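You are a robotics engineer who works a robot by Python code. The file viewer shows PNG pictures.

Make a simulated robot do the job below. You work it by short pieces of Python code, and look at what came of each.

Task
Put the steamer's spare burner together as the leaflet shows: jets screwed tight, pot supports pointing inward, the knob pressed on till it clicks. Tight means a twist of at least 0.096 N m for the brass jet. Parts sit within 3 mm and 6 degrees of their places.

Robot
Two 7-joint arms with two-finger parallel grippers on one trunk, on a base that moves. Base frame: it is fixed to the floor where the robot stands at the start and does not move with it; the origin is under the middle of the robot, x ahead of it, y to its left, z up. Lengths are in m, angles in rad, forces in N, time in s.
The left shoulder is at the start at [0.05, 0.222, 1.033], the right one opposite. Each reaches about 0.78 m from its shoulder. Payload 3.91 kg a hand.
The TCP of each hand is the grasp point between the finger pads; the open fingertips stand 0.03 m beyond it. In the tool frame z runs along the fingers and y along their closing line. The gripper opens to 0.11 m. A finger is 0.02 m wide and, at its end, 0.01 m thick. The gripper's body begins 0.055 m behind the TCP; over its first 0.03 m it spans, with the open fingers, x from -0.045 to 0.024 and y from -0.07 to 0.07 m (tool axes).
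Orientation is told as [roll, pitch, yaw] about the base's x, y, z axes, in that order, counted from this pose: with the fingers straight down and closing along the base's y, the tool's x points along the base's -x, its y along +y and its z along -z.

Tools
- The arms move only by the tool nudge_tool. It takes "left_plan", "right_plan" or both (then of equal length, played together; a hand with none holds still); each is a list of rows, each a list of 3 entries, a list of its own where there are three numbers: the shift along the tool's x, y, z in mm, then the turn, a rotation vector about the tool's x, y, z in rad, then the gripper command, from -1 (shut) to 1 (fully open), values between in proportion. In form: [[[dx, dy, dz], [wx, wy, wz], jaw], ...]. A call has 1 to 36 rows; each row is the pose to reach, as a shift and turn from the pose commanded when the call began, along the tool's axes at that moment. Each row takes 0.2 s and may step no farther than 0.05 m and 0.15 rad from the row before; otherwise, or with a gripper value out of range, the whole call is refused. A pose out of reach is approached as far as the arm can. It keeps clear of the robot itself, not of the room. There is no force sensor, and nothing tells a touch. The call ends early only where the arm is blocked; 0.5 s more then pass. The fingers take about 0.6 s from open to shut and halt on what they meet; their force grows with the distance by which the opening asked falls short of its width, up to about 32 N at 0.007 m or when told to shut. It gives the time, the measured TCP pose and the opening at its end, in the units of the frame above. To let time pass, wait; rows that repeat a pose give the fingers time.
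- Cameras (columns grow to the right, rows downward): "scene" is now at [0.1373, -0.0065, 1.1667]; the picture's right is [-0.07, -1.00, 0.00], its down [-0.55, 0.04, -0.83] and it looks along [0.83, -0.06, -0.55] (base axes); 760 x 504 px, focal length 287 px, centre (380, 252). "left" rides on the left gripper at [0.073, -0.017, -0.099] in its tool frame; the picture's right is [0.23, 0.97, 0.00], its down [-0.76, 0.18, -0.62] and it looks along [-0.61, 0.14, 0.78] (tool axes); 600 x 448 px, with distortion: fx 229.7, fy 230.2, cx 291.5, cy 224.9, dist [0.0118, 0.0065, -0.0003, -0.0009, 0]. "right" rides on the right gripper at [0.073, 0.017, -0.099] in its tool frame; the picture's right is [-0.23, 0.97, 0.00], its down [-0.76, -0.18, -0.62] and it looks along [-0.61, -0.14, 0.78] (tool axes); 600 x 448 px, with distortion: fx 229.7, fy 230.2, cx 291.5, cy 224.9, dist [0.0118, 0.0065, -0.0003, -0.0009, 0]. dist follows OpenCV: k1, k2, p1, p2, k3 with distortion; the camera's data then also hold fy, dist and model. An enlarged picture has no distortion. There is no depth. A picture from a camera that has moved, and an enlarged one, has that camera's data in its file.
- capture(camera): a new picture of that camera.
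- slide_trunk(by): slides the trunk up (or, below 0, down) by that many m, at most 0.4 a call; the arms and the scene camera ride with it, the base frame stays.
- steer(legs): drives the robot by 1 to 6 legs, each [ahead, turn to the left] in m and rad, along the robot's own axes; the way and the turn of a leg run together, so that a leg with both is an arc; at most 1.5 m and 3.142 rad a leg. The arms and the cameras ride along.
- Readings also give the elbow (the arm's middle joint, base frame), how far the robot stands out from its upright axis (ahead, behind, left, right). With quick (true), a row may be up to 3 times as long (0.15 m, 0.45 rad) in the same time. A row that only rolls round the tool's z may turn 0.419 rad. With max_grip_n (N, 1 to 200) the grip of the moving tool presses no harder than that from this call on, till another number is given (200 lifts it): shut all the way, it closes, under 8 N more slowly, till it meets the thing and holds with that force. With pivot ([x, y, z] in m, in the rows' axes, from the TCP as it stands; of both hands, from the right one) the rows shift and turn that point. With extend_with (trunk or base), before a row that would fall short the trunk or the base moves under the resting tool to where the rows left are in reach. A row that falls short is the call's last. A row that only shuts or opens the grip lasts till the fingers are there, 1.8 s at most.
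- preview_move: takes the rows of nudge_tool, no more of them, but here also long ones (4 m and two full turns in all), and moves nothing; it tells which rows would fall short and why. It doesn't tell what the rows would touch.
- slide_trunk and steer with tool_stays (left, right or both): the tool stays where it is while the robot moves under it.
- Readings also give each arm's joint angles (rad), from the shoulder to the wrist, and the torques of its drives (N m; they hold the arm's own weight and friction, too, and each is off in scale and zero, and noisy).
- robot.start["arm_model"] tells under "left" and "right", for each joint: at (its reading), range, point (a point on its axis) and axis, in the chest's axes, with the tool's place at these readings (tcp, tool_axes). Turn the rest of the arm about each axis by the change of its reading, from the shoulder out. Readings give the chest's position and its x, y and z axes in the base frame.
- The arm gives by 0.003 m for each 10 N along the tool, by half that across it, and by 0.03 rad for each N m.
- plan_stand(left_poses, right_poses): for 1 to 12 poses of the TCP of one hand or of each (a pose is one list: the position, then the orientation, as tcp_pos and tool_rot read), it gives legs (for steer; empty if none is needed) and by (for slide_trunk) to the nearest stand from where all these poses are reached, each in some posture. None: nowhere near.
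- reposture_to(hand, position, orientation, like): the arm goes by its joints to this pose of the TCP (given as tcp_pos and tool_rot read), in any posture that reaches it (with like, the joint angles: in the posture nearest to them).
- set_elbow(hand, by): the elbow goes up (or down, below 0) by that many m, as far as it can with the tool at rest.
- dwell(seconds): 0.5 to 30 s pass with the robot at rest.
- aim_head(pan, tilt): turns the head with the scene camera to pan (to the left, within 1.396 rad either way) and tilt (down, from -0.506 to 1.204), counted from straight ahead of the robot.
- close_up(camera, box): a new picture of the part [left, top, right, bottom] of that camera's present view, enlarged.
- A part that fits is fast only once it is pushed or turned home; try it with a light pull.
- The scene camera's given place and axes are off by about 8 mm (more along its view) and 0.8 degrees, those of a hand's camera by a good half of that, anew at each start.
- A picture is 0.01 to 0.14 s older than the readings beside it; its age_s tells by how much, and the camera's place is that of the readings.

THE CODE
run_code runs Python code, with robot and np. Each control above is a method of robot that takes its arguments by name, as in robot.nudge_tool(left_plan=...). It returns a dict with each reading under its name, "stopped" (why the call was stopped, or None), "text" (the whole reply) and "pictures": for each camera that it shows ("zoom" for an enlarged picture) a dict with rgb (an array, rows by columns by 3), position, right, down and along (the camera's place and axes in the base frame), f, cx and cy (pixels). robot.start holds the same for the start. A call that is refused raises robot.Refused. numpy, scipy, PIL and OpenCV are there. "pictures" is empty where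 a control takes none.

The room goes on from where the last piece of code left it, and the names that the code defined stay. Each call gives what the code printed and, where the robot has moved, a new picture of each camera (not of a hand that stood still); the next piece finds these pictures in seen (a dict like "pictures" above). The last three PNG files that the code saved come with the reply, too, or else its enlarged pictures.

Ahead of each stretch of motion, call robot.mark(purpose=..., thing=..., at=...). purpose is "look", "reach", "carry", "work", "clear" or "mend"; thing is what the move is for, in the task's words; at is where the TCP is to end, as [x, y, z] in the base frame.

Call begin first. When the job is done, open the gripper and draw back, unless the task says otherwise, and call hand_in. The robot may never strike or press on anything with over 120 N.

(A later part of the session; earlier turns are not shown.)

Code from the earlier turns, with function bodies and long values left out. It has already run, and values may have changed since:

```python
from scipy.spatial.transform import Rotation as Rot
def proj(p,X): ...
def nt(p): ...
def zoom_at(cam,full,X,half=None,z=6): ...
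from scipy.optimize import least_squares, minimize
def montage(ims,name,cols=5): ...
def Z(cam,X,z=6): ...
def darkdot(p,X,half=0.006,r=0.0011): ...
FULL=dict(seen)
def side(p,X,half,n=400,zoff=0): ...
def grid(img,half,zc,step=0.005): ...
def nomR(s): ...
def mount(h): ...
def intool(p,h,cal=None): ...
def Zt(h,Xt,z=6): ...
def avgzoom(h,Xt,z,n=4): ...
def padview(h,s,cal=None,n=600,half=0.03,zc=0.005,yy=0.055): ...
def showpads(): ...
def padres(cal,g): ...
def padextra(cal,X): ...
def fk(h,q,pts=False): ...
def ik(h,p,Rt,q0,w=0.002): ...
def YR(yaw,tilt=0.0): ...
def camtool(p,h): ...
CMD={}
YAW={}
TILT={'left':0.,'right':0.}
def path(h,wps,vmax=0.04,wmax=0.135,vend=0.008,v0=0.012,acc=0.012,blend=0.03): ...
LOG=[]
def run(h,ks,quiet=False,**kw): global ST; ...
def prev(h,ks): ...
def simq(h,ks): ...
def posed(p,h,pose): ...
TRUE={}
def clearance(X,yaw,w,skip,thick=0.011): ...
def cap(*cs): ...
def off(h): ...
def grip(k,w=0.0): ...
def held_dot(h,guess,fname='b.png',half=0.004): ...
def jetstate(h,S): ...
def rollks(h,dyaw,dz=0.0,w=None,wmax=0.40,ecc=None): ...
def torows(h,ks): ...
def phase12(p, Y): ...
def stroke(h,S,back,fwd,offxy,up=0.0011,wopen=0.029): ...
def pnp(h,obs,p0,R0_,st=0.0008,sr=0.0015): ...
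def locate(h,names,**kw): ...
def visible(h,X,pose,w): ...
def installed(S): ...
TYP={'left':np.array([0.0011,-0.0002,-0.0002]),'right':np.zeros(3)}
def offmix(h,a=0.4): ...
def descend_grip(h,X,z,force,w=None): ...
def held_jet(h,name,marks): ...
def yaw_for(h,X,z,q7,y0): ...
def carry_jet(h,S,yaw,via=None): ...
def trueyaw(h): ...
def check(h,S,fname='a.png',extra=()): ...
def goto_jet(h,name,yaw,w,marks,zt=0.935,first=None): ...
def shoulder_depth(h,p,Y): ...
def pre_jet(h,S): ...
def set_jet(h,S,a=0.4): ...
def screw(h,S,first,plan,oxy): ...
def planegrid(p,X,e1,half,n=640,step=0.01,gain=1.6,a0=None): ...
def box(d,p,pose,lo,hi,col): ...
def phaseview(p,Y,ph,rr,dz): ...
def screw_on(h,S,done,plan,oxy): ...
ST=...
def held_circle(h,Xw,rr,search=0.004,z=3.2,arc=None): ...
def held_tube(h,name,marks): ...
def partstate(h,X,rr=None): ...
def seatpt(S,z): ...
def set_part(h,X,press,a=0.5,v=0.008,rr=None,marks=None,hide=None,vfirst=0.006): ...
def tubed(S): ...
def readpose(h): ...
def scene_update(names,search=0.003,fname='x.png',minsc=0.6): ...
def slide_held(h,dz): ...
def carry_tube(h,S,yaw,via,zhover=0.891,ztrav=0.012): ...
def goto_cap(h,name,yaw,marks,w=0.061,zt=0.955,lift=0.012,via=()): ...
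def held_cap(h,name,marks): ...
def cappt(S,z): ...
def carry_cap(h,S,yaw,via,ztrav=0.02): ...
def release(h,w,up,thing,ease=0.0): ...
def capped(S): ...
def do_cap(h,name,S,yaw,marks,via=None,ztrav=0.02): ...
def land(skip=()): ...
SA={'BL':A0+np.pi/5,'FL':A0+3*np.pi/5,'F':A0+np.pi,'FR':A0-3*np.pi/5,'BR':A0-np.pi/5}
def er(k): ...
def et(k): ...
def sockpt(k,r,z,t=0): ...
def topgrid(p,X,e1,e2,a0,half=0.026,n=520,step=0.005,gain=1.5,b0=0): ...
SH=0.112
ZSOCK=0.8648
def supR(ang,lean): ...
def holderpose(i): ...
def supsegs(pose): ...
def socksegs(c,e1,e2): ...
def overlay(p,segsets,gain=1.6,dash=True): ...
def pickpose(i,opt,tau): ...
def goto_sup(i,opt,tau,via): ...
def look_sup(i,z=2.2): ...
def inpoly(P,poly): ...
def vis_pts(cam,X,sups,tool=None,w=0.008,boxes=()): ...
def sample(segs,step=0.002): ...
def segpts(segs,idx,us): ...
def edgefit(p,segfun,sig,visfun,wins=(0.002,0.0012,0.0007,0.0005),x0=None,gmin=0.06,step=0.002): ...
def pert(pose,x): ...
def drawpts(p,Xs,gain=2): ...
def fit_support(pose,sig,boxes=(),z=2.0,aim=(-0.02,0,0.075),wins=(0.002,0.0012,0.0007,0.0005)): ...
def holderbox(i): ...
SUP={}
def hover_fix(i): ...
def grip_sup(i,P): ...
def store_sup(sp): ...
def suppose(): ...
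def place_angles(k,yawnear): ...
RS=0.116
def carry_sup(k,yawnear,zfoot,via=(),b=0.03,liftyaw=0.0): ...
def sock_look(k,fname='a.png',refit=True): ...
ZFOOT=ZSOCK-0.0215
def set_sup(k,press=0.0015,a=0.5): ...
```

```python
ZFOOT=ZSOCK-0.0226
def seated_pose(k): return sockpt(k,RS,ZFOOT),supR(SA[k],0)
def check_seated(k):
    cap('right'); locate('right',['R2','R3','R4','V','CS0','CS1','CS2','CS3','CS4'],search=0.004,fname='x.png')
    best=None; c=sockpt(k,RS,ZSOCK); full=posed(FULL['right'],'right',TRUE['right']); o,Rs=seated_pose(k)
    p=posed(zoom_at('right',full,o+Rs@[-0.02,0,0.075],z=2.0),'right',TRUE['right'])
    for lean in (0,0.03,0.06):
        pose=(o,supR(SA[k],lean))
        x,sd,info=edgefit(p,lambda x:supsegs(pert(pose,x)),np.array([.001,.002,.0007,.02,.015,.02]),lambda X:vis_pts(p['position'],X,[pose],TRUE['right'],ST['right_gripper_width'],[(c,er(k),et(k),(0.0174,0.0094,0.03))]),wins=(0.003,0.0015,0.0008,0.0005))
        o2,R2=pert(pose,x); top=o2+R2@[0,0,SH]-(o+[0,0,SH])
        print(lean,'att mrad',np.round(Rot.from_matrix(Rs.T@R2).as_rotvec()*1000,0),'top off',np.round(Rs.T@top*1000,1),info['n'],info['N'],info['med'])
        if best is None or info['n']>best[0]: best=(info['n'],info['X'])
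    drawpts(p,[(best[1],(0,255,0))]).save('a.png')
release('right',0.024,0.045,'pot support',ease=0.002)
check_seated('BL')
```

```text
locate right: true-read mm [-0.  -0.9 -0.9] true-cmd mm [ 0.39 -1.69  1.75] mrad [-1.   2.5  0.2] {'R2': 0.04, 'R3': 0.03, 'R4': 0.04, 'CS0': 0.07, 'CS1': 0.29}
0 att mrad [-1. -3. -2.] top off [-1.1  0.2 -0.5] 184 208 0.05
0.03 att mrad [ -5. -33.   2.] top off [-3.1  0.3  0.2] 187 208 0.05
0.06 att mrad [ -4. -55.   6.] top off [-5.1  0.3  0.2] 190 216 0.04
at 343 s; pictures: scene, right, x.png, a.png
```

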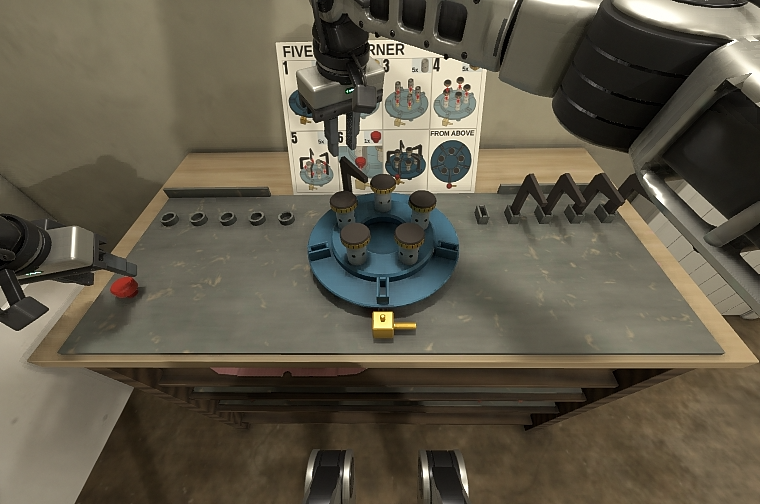

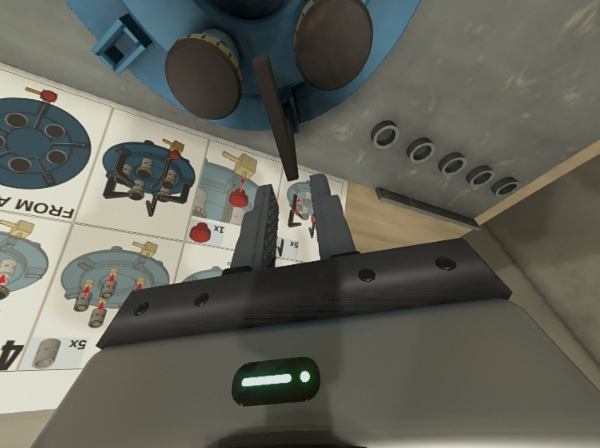

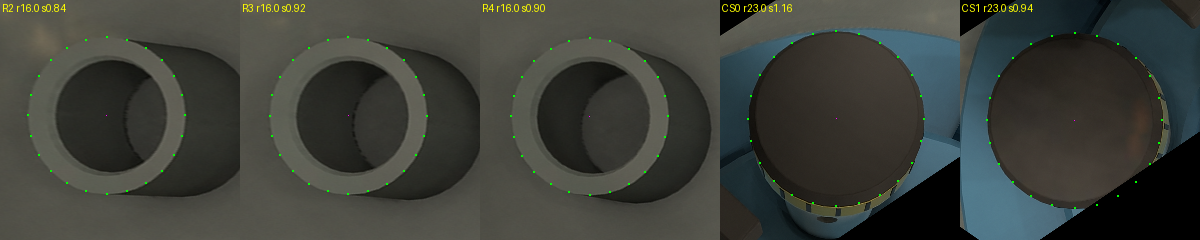

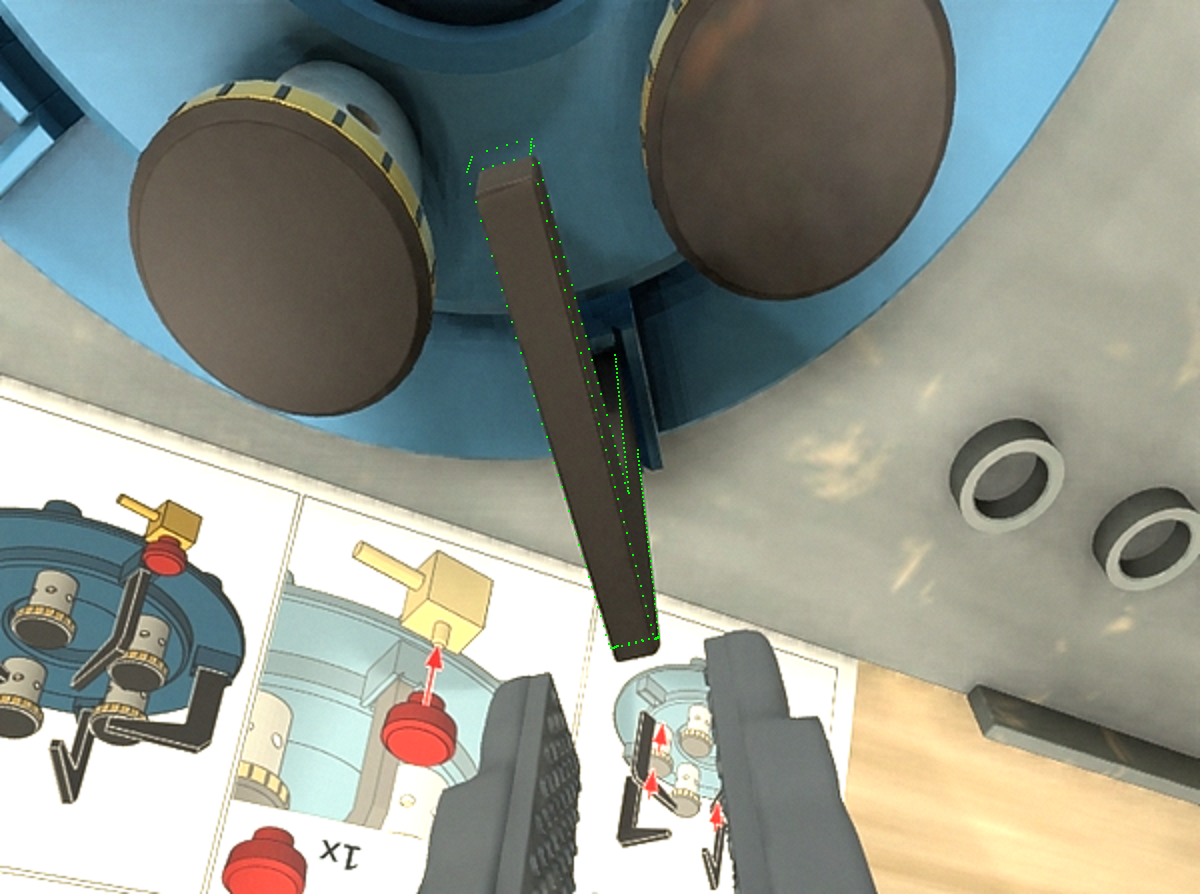

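```python
def scene_sups(ks_,fname='a.png'):
    cap('scene'); ims=[]
    for k in ks_:
        pose=seated_pose(k); p=Z('scene',pose[0]+pose[1]@[-0.025,0,0.07]); c=sockpt(k,RS,ZSOCK)
        segs=supsegs(pose); idx,us=sample(segs,0.002); X,_=segpts(segs,idx,us); X=X[vis_pts(p['position'],X,[pose],boxes=[(c,er(k),et(k),(0.0174,0.0094,0.03))])]
        im=drawpts(p,[(X,(0,255,0))],gain=1.8); u,v=proj(p,pose[0]+pose[1]@[-0.025,0,0.07])*2
        ims.append(im.crop((int(u-330),int(v-400),int(u+330),int(v+400))))
    montage(ims,fname,cols=3)
scene_sups(['BL'],'c.png')
p0=CMD['right'][0]
P=goto_sup(1,'A',0.0,[dict(p=p0+[0.004,-0.02,0.004],b=0.015)])
cap('right'); TRUE['right']=readpose('right'); hover_fix(1)
```

```text
12 every row is in reach [ 1.6581  0.7205 -1.6143  1.2854 -1.5458  1.5496 -2.5724]
t=345.9 rows=12 cmd=[ 0.8066 -0.3306  0.9639  0.1946 -0.063   0.026 ] err mm=[-0.9 -0.2 -1.1] mrad=[ 3. -3. -3.] w=0.0258
   q=[1.662, 0.723, -1.627, 1.286, -1.539, 1.538, -2.569] tau=[14.09, -1.38, 5.87, 0.45, 0.09, -0.11, 0.05]
support fit (u,v,w mm; mrad) [ 0.38  0.17 -0.15 -3.73  0.06  0.44] sd [0.18 0.09 0.48 2.16 2.96 2.34] {'n': 210, 'N': 218, 'med': 0.07}
offset [ 0.19 -0.83 -0.11]
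at 346 s; pictures: scene, right, c.png, x.png
```

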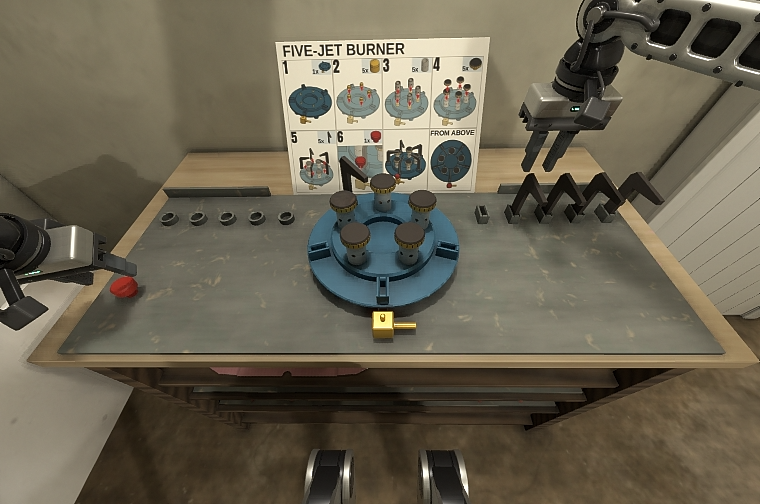

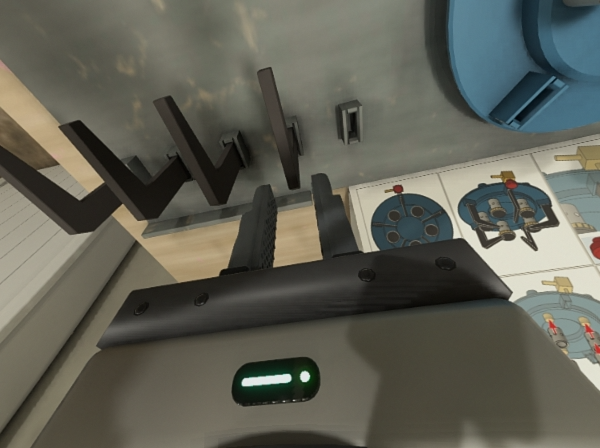

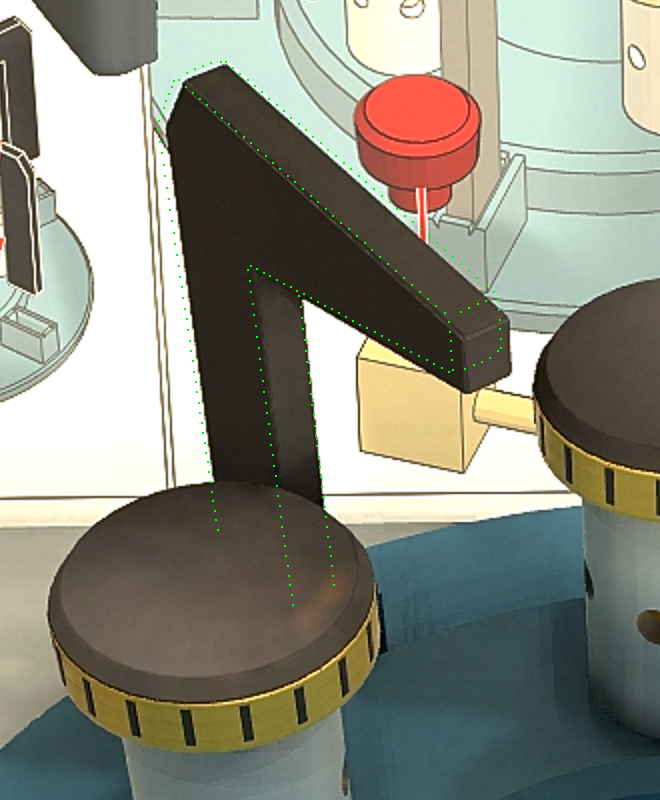

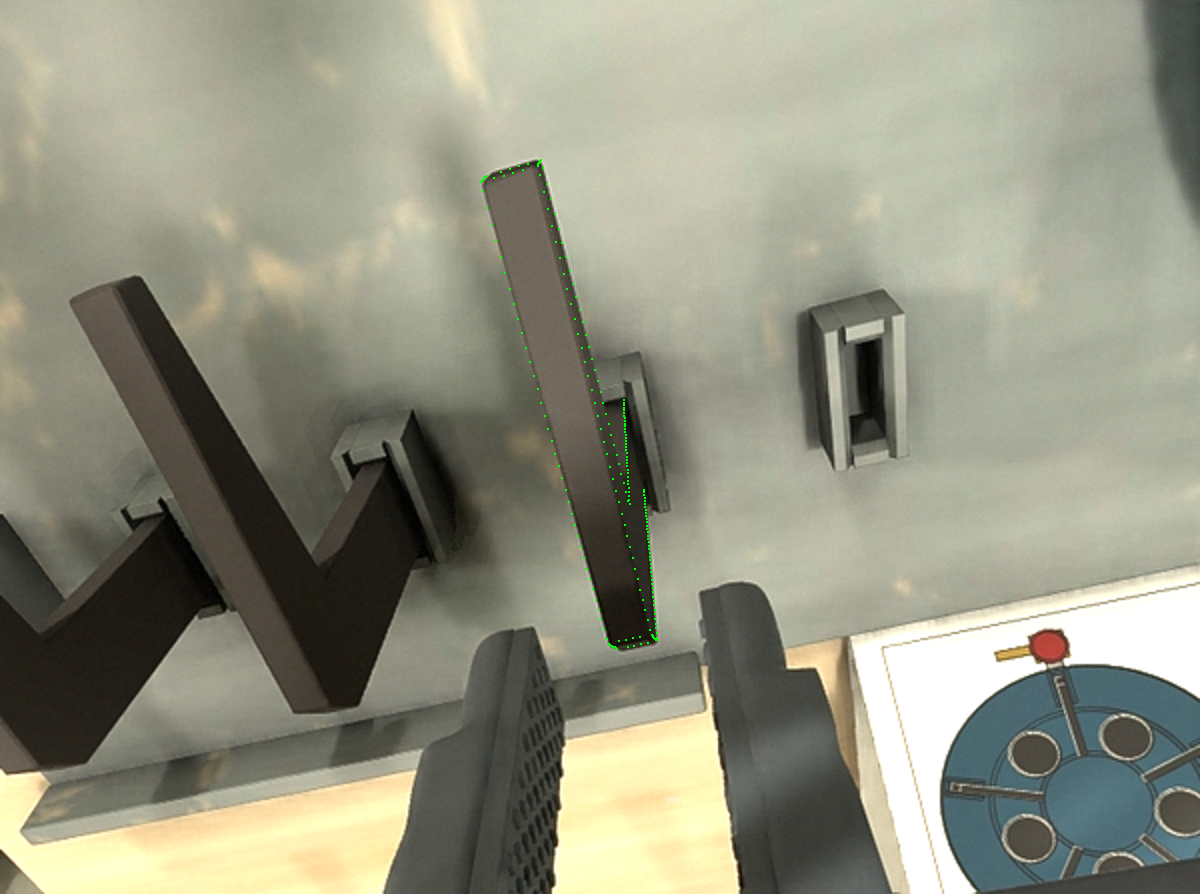

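```python
scene_sups(['BL'],'c.png')
grip_sup(1,P)
carry_sup('FR',-1.69,0.898,b=0.025)
e=sock_look('FR')
```

```text
t=347.6 rows=5 cmd=[ 0.8068 -0.3306  0.919   0.1946 -0.063   0.    ] err mm=[-0.5 -1.1 -1.3] mrad=[ 1. -3. -3.] w=0.0078
   q=[1.58, 0.723, -1.648, 1.29, -1.58, 1.45, -2.566] tau=[14.5, -0.83, 5.98, 0.67, 0.15, -0.1, 0.02]
support fit (u,v,w mm; mrad) [ 0.58  0.96  0.65 18.76 -0.51  3.84] sd [0.21 0.15 0.52 2.74 2.97 3.43] {'n': 146, 'N': 151, 'med': 0.15}
foot in tool [ -2.51   2.54 108.64] 
 [[-1.      0.0058 -0.0023]
 [ 0.0058  0.9998 -0.0182]
 [ 0.0022 -0.0182 -0.9998]]
yaw,tilt -1.6961864767077808 -0.0023282705468347545
[[0.737, -0.478, 0.821, 0.195], [0.737, -0.478, 0.833, 0.195], [0.737, -0.478, 0.846, 0.195], [0.737, -0.478, 0.87, 0.195], [0.733, -0.473, 0.898, 0.126], [0.724, -0.462, 0.898, -0.013], [0.715, -0.451, 0.898, -0.152], [0.706, -0.44, 0.898, -0.292], [0.696, -0.429, 0.898, -0.431], [0.687, -0.418, 0.898, -0.571], [0.678, -0.407, 0.898, -0.71], [0.668, -0.395, 0.898, -0.85], [0.659, -0.384, 0.898, -0.989], [0.65, -0.372, 0.898, -1.129], [0.64, -0.36, 0.898, -1.268], [0.631, -0.348, 0.898, -1.408], [0.622, -0.336, 0.898, -1.546], [0.615, -0.326, 0.897, -1.661], [0.613, -0.323, 0.88, -1.696], [0.613, -0.323, 0.872, -1.696]]
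20 every row is in reach [ 1.6973  0.5639 -1.5783  1.7482 -1.455   1.6132 -0.0596]
t=352.1 rows=20 cmd=[ 0.6614 -0.1958  0.9801 -1.6962 -0.0023  0.    ] err mm=[-1.3  0.2  0.2] mrad=[2. 1. 0.] w=0.0078
   q=[1.742, 0.567, -1.651, 1.756, -1.426, 1.557, -0.063] tau=[13.37, -0.77, 6.82, -0.57, -0.01, 0.03, 0.07]
support fit (u,v,w mm; mrad) [-0.32 -0.26 -0.03 -3.5  -0.07 -1.09] sd [0.17 0.12 0.43 1.68 3.57 2.31] {'n': 180, 'N': 195, 'med': 0.18}
foot in tool [ -2.2    1.94 108.68] 
 [[-1.      0.0047 -0.0022]
 [ 0.0047  0.9999 -0.0147]
 [ 0.0022 -0.0147 -0.9999]]
socket seen at (r,t) [-1.21 -0.44] sd [0.12 0.09] 113 113 0.11
foot - socket top (r,t,z mm) [-0.16 -2.02  6.9 ] attitude mrad [13.   2.7 -0.9] offset [-0.49 -1.12  0.25]
at 352 s; pictures: scene, right, c.png, x.png, a.png
```

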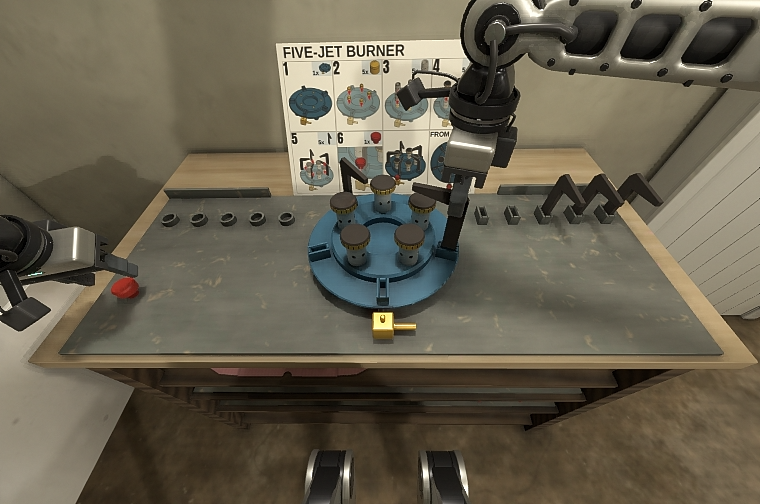

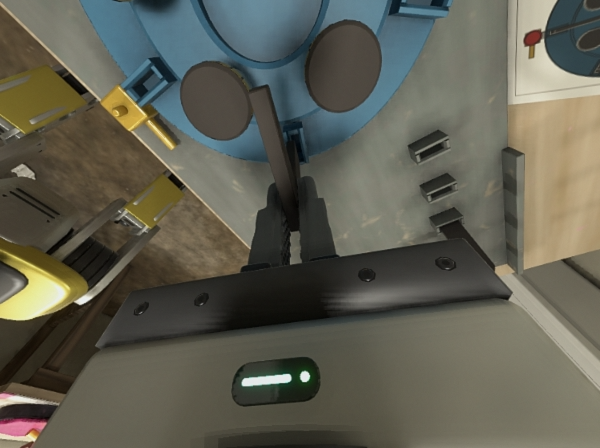

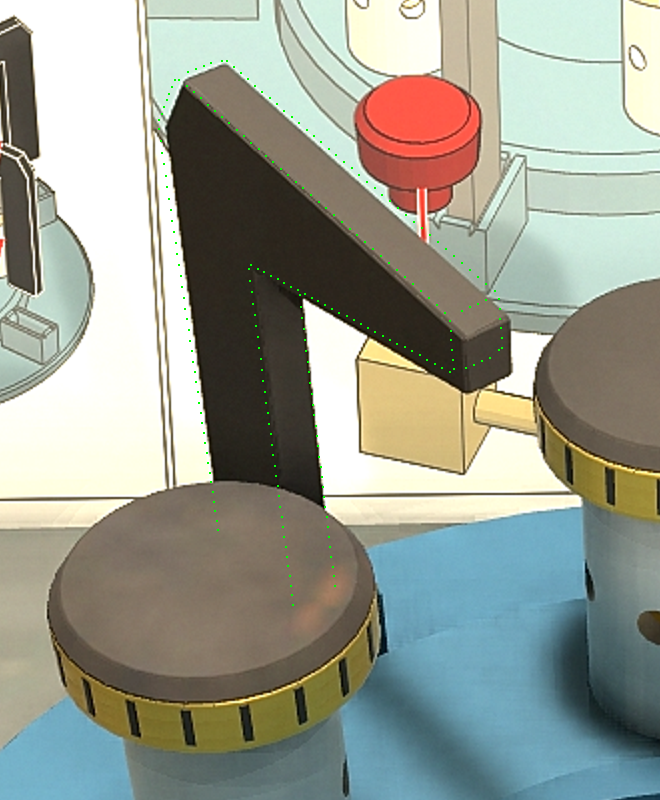

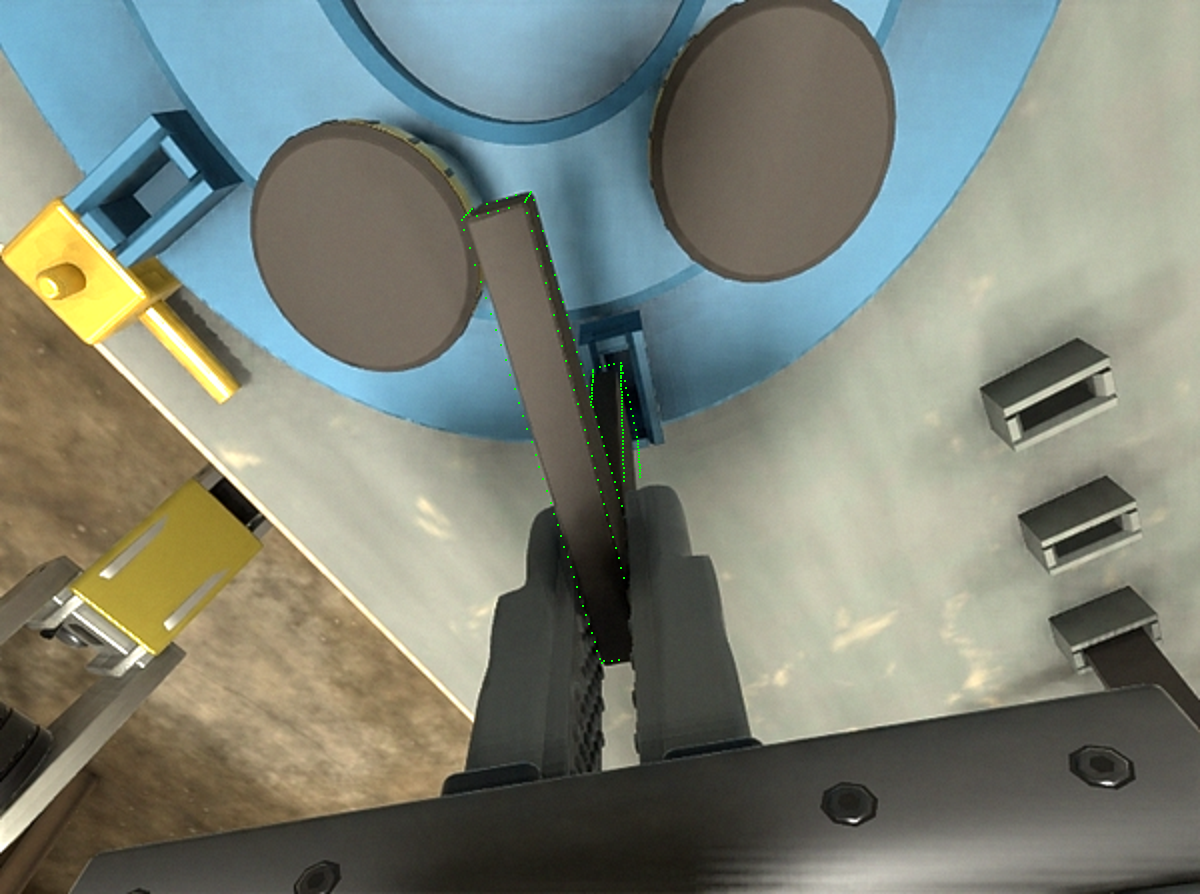

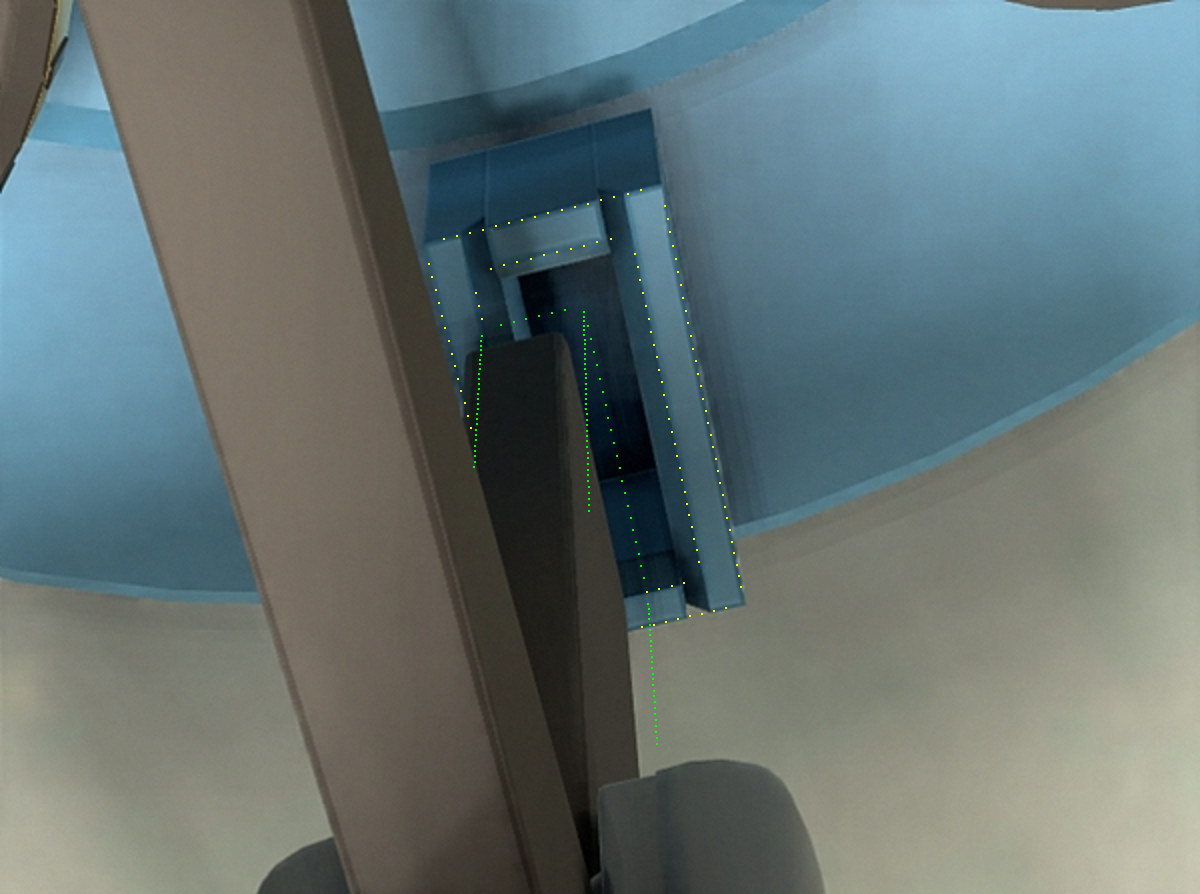

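```python
def store_sup(sp):
    p1,R1=TRUE['right']; o=R1.T@(sp[0]-p1); Rs=R1.T@sp[1]
    top=o+Rs@np.array([0,0,0.096]); w=Rs[:,2]*[1,0,1]; w/=np.linalg.norm(w); v=np.array([0,np.sign(Rs[1,1]),0]); Rs=np.array([np.cross(v,w),v,w]).T
    top[1]=0.0001; SUP['o']=top-0.096*w; SUP['R']=Rs
    print('foot in tool',np.round(SUP['o']*1000,2),'w',np.round(w,4))
def grip_sup(i,P):
    descend_grip('right',P,P[2],200)
    assert 0.005<ST['right_gripper_width']<0.010
    cap('right'); TRUE['right']=readpose('right'); store_sup(holderpose(i))
    sp,p,X=fit_support(suppose(),[.001,.0001,.001,.0005,.002,.0005],[holderbox(i)],z=1.6,aim=(-0.025,0,0.085),wins=(0.002,0.0012,0.0008,0.0005))
    drawpts(p,[(X,(0,255,0))]).save('a.png'); store_sup(sp)
def sock_look(k,fname='a.png',refit=True):
    h='right'; cap(h); TRUE[h]=readpose(h); c=sockpt(k,RS,ZSOCK)
    sp=suppose(); full=posed(FULL[h],h,TRUE[h])
    if refit:
        sp,p,X=fit_support(sp,[.0005,.0001,.0005,.0005,.002,.0005],[(c,er(k),et(k),(0.0174,0.0094,0.03))],z=1.6,aim=(-0.02,0,0.07),wins=(0.0012,0.0008,0.0005)); store_sup(sp); drawpts(p,[(X,(0,255,0))]).save('x.png'); sp=suppose()
    p=posed(zoom_at(h,full,c,z=6),h,TRUE[h]); vis=lambda X:vis_pts(p['position'],X,[sp],TRUE[h],0.009)
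    best=None
    for x0 in ([0,0],[.0015,0],[-.0015,0],[0,.0015],[0,-.0015]):
        r_=edgefit(p,lambda x:socksegs(c+x[0]*er(k)+x[1]*et(k),er(k),et(k)),np.array([.002,.002]),vis,wins=(0.0015,0.001,0.0006,0.0004),step=0.001,x0=x0)
        s=r_[2]['n']/r_[2]['N']-r_[2]['med']-np.linalg.norm(r_[0])*30
        if best is None or s>best[0]: best=(s,r_)
    x,sd,info=best[1]
    d=x[0]*er(k)+x[1]*et(k); print('socket seen at (r,t)',np.round(x*1000,2),'sd',np.round(sd*1000,2),info['n'],info['N'],info['med'])
    segs=supsegs(sp); idx,us=sample(segs,0.001); X,_=segpts(segs,idx,us); X=X[X[:,2]<sp[0][2]+0.04]; X=X[vis_pts(p['position'],X,[sp],TRUE[h],0.009,[(c+d,er(k),et(k),(0.0174,0.0094,0.03))] if sp[0][2]<ZSOCK else [])]
    drawpts(p,[(info['X'],(255,255,0)),(X,(0,255,0))],gain=1.6).save(fname)
    TRUE[h]=(TRUE[h][0]-d,TRUE[h][1]); o,Rs=suppose(); e=o-c
    print('foot - socket top (r,t,z mm)',np.round([e@er(k)*1000,e@et(k)*1000,e[2]*1000],2),'attitude mrad',np.round(Rot.from_matrix(supR(SA[k],0).T@Rs).as_rotvec()*1000,1),'offset',np.round(off(h)*1000,2))
    return e
store_sup(suppose()); e=sock_look('FR')
```

```text
foot in tool [ -2.2    0.1  108.69] w [-0.0022 -0.     -1.    ]
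support fit (u,v,w mm; mrad) [ 0.1   0.04 -0.01 -0.03 -0.58 -0.08] sd [0.16 0.06 0.36 0.46 1.86 0.49] {'n': 193, 'N': 194, 'med': 0.1}
foot in tool [ -2.36   0.1  108.69] w [-0.0017  0.     -1.    ]
socket seen at (r,t) [-1.19 -0.41] sd [0.11 0.09] 111 112 0.07
foot - socket top (r,t,z mm) [-0.03 -3.89  6.89] attitude mrad [-1.7  2.2 -5.6] offset [-0.51 -1.09  0.25]
at 352 s; pictures: x.png, a.png
```

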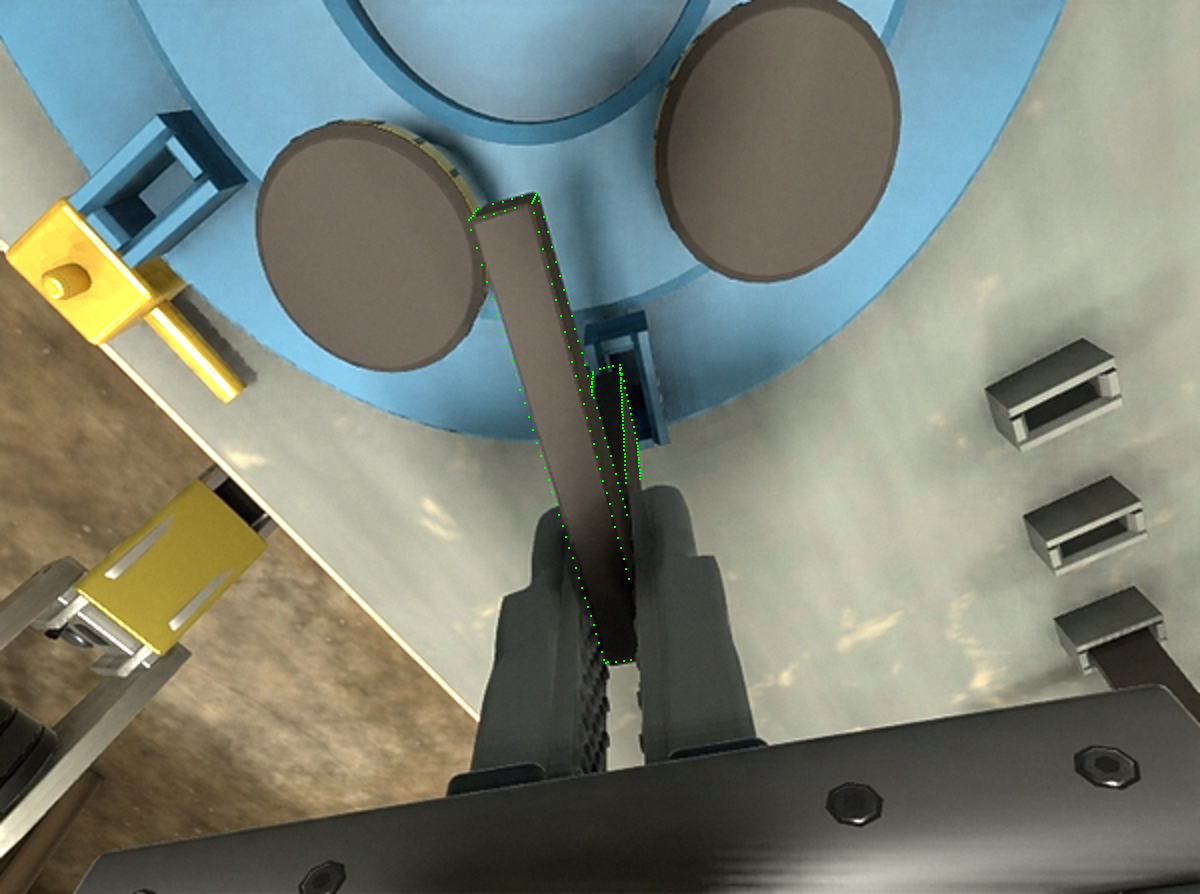

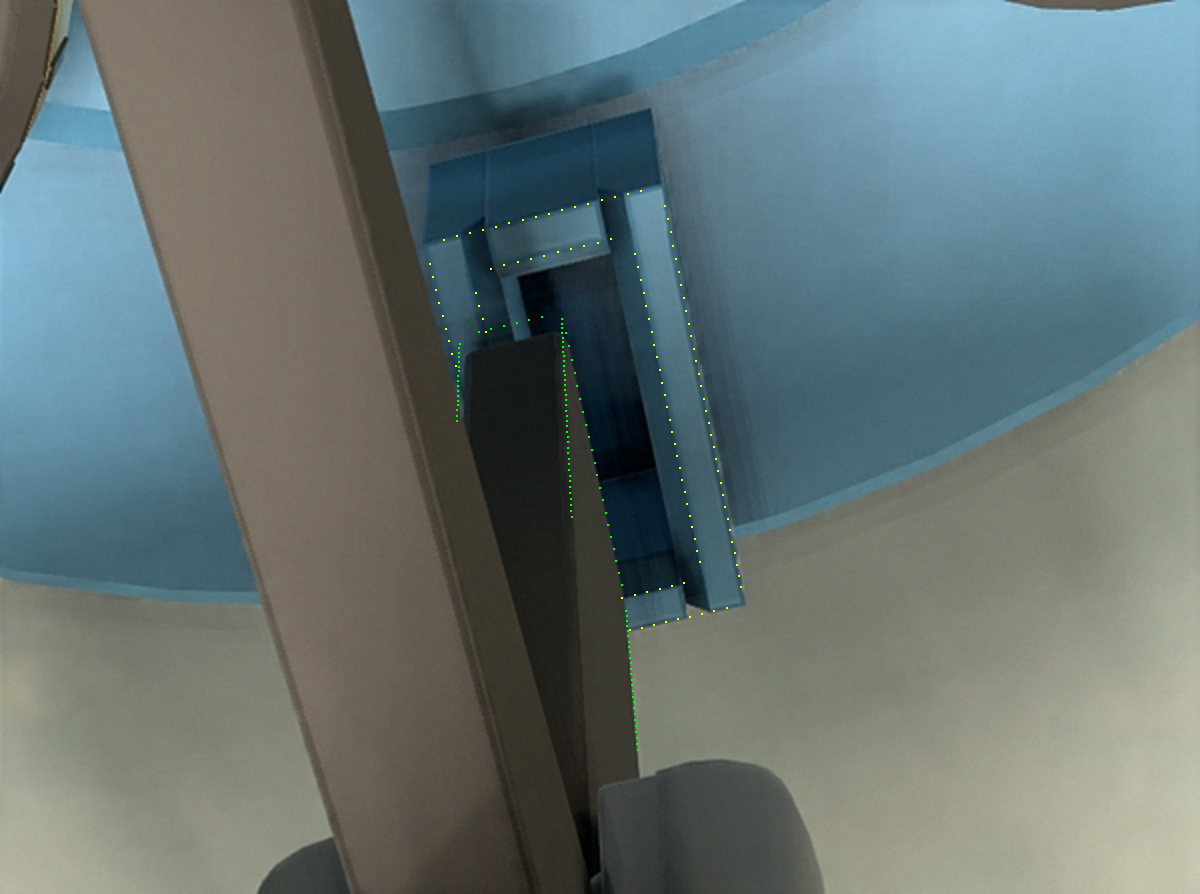

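```python
h='right';k='FR'
yaw=YAW[h]+0.005; Rtrue=Rot.from_rotvec([0,0,0.005]).as_matrix()@TRUE[h][1]
tgt=sockpt(k,RS,ZSOCK+0.002)-Rtrue@SUP['o']-offmix(h,0.7)
robot.mark(purpose='carry',thing='pot support',at=list(tgt-[0,0,0.026]))
print(tgt-CMD[h][0])
run(h,path(h,[dict(p=tgt,yaw=yaw,v=0.004)],vend=0.002,v0=0.003,acc=0.004))
sock_look(k,refit=False)
```

```text
[ 0.0035 -0.0006 -0.0049]
t=352.8 rows=2 cmd=[ 0.6649 -0.1964  0.9752 -1.6912 -0.0023  0.    ] err mm=[ 0.5 -1.4  1.3] mrad=[ 0.  1. -5.] w=0.0078
   q=[1.733, 0.565, -1.655, 1.744, -1.435, 1.552, -0.075] tau=[13.33, -0.99, 6.9, -0.13, 0.06, -0.1, 0.07]
socket seen at (r,t) [-0.07  0.63] sd [0.14 0.09] 87 88 0.06
foot - socket top (r,t,z mm) [0.43 0.15 2.93] attitude mrad [-0.3  0.3 -5.7] offset [-0.14 -1.23  1.19]
at 353 s; pictures: scene, right, a.png
```

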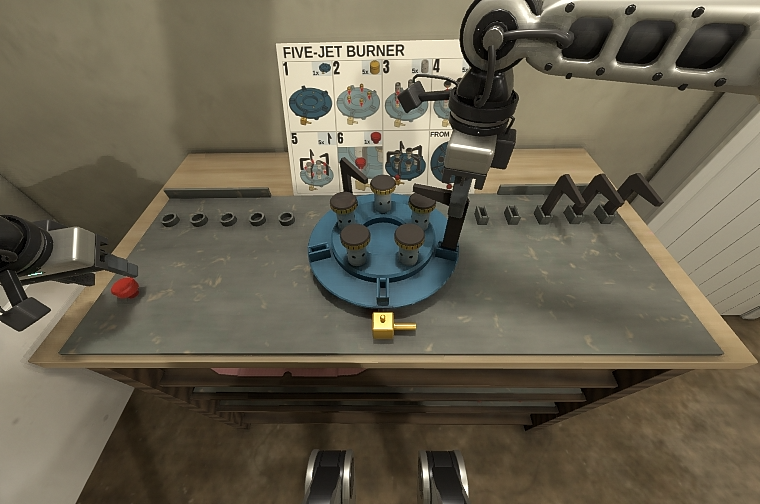

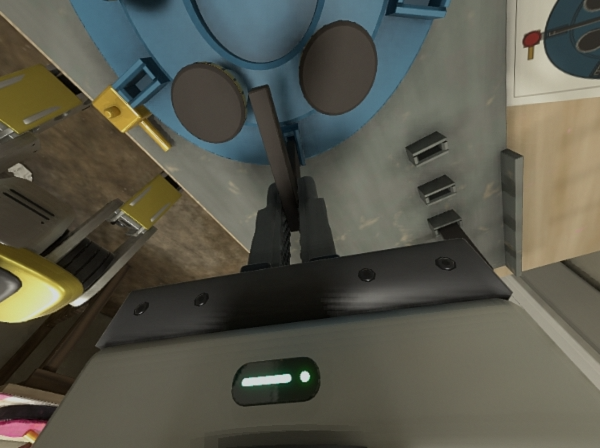

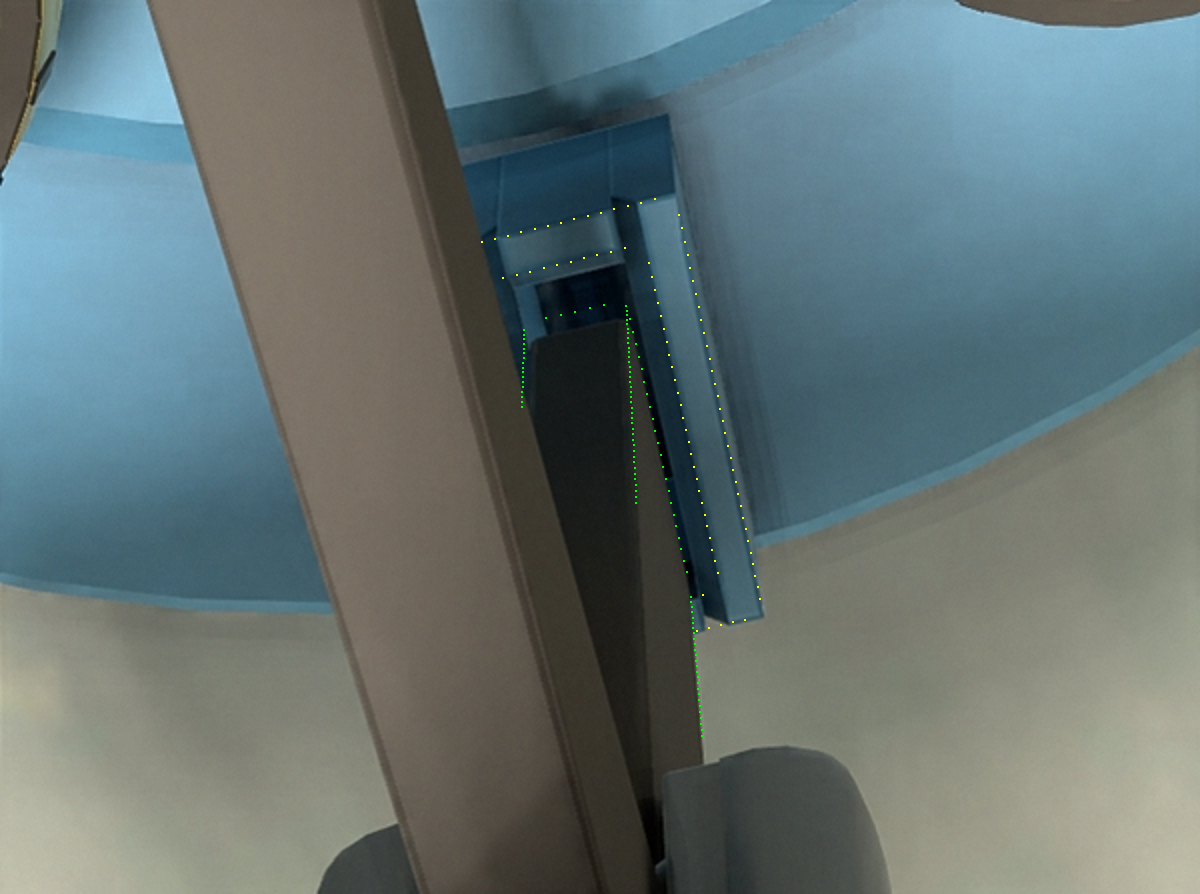

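```python
def set_sup(k,press=0.0015,a=0.5,refit=False,dyaw=0.0):
    h='right'; Rt=CMD[h][1]; Rtrue=TRUE[h][1]; p0=CMD[h][0]
    tgt=sockpt(k,RS,ZFOOT-press)-Rtrue@SUP['o']-offmix(h,a)
    run(h,path(h,[dict(p=[tgt[0],tgt[1],p0[2]-0.005],yaw=YAW[h]+dyaw,b=0.002,v=0.004),dict(p=[tgt[0],tgt[1],p0[2]-0.013],b=0.002,v=0.004),dict(p=tgt,v=0.007)],vend=0.0015,v0=0.004,acc=0.004))
    return sock_look(k,refit=refit)
set_sup('FR',press=0.002,a=0.8,dyaw=0.004)
```

```text
t=354.2 rows=6 cmd=[ 0.6646 -0.196   0.9479 -1.6872 -0.0023  0.    ] err mm=[ 0.5 -0.1  4.2] mrad=[-1.  7. -1.] w=0.0078
   q=[1.688, 0.557, -1.677, 1.733, -1.475, 1.515, -0.086] tau=[10.56, -0.91, 4.74, -0.67, -0.63, -0.48, -0.03]
socket seen at (r,t) [-0.05  0.77] sd [0.17 0.08] 72 72 0.02
foot - socket top (r,t,z mm) [ -0.99   0.34 -21.61] attitude mrad [-6.4 -2.1  3. ] offset [ 1.17 -0.02  4.  ]
at 354 s; pictures: scene, right, a.png
```

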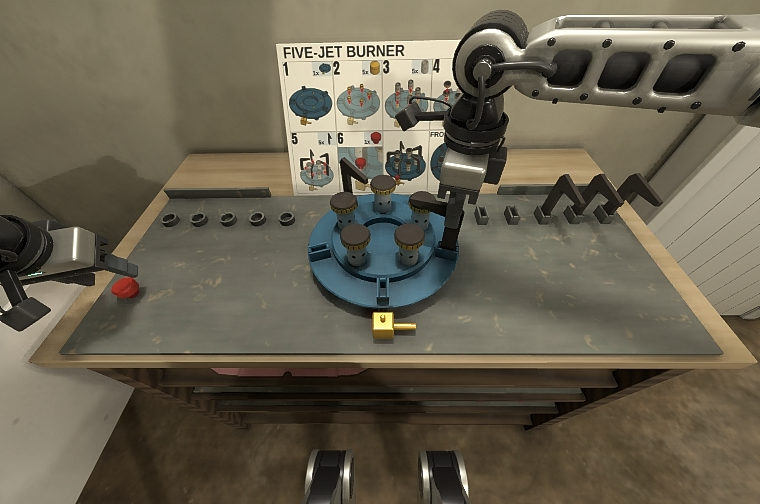

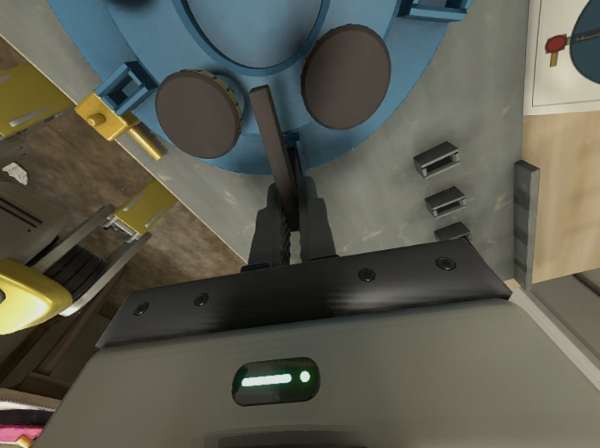

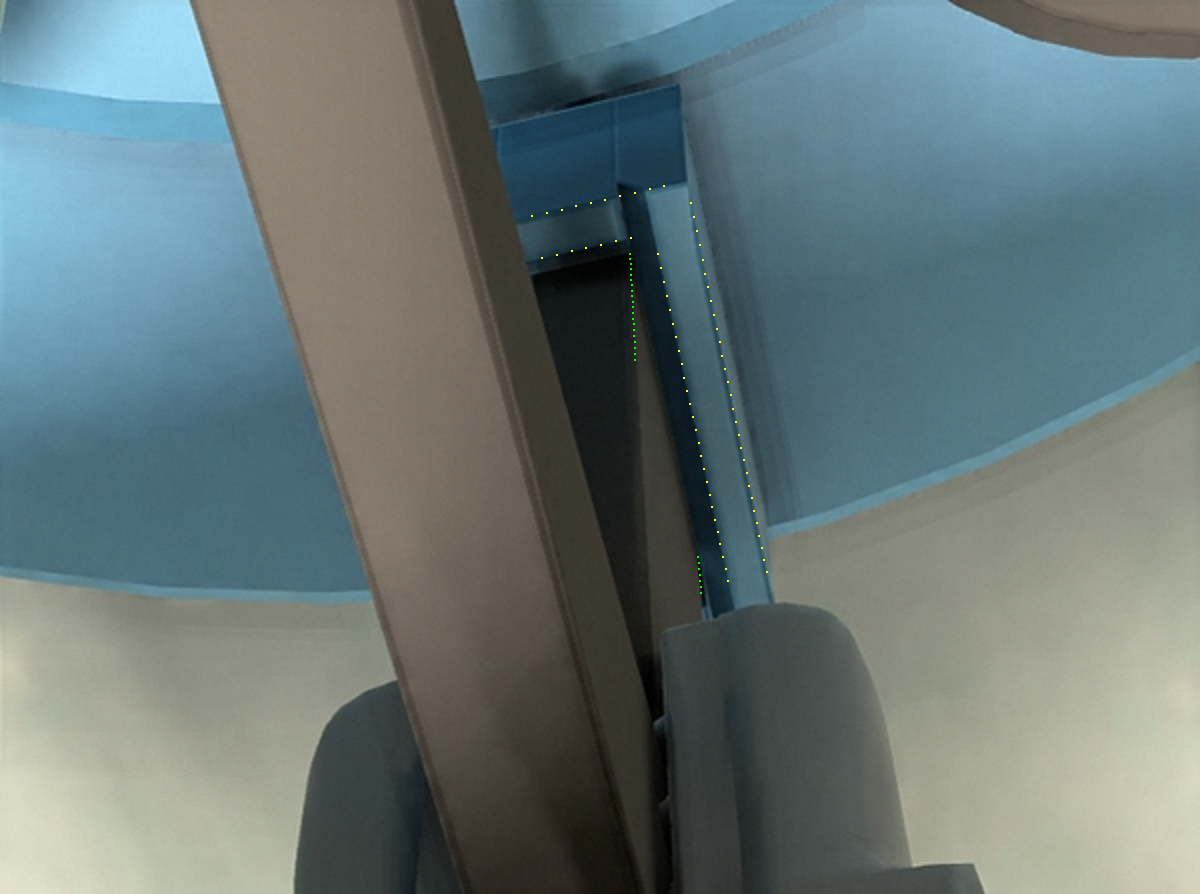

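```python
scene_sups(['BL','FR'],'b.png')
sp,p,X=fit_support(suppose(),[.0005,.0001,.001,.0005,.002,.0005],[(sockpt('FR',RS,ZSOCK),er('FR'),et('FR'),(0.0174,0.0094,0.03))],z=1.6,aim=(-0.02,0,0.07),wins=(0.0012,0.0008,0.0005))
print((sp[0]-sockpt('FR',RS,ZSOCK))*1000)
for l in LOG[-14:]: print(l[0],np.round(l[1],4),l[2],np.round(l[3]*1000,1),l[6])
```

```text
support fit (u,v,w mm; mrad) [ 0.18  0.04 -0.1  -0.03 -0.15 -0.07] sd [0.17 0.07 0.46 0.49 1.97 0.49] {'n': 146, 'N': 147, 'med': 0.11}
[  0.4677   0.752  -21.7036]
right [ 0.6297 -0.1352  0.9536  0.9     0.      0.    ] 328.2 [ 0.7 -0.2 -1.6] [13.53, -0.72, 6.71, 0.0, 0.13, 0.05, 0.07]
right [ 0.6289 -0.1349  0.934   0.9     0.      0.    ] 329.5 [ 0.5 -0.5  1.8] [13.79, -0.04, 6.68, 0.55, 0.19, -0.08, 0.03]
right [ 0.6289 -0.1349  0.976   0.9     0.      0.058 ] 331.0 [0.2 0.8 2.6] [13.11, -0.67, 6.36, -0.22, 0.13, 0.0, 0.0]
right [ 0.7915 -0.2695  0.9633  0.1946 -0.283   0.026 ] 333.6 [1.6 1.1 0.2] [13.38, -0.48, 6.61, 0.37, -0.03, -0.3, 0.03]
right [ 0.7911 -0.2697  0.9181  0.1946 -0.283   0.    ] 335.3 [-0.5 -0.6  1.2] [14.34, -0.46, 6.39, 0.9, -0.02, -0.27, 0.08]
right [ 0.7522 -0.0028  0.9824  0.826  -0.2224  0.    ] 339.2 [0.1 0.  0.6] [16.54, -0.23, 5.52, 0.12, 0.04, -0.3, -0.01]
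right [ 0.7517 -0.0029  0.9523  0.826  -0.2224  0.    ] 340.9 [-1.3 -0.3  0.9] [16.53, -0.03, 5.32, 0.86, 0.17, -0.35, 0.08]
right [ 0.7519 -0.0027  0.9498  0.826  -0.2224  0.    ] 341.5 [-1.7 -0.5  3.4] [13.27, -0.88, 4.57, 1.06, 0.39, -0.17, 0.08]
right [ 0.7519 -0.0027  0.9968  0.826  -0.2224  0.024 ] 343.1 [-0.  -0.7  2.3] [15.77, 0.39, 4.72, 0.56, 0.02, -0.19, 0.06]
right [ 0.8066 -0.3306  0.9639  0.1946 -0.063   0.026 ] 345.9 [-0.9 -0.2 -1.1] [14.09, -1.38, 5.87, 0.45, 0.09, -0.11, 0.05]
right [ 0.8068 -0.3306  0.919   0.1946 -0.063   0.    ] 347.6 [-0.5 -1.1 -1.3] [14.5, -0.83, 5.98, 0.67, 0.15, -0.1, 0.02]
right [ 0.6614 -0.1958  0.9801 -1.6962 -0.0023  0.    ] 352.1 [-1.3  0.2  0.2] [13.37, -0.77, 6.82, -0.57, -0.01, 0.03, 0.07]
right [ 0.6649 -0.1964  0.9752 -1.6912 -0.0023  0.    ] 352.8 [ 0.5 -1.4  1.3] [13.33, -0.99, 6.9, -0.13, 0.06, -0.1, 0.07]
right [ 0.6646 -0.196   0.9479 -1.6872 -0.0023  0.    ] 354.2 [ 0.5 -0.1  4.2] [10.56, -0.91, 4.74, -0.67, -0.63, -0.48, -0.03]
at 354 s; pictures: b.png
```

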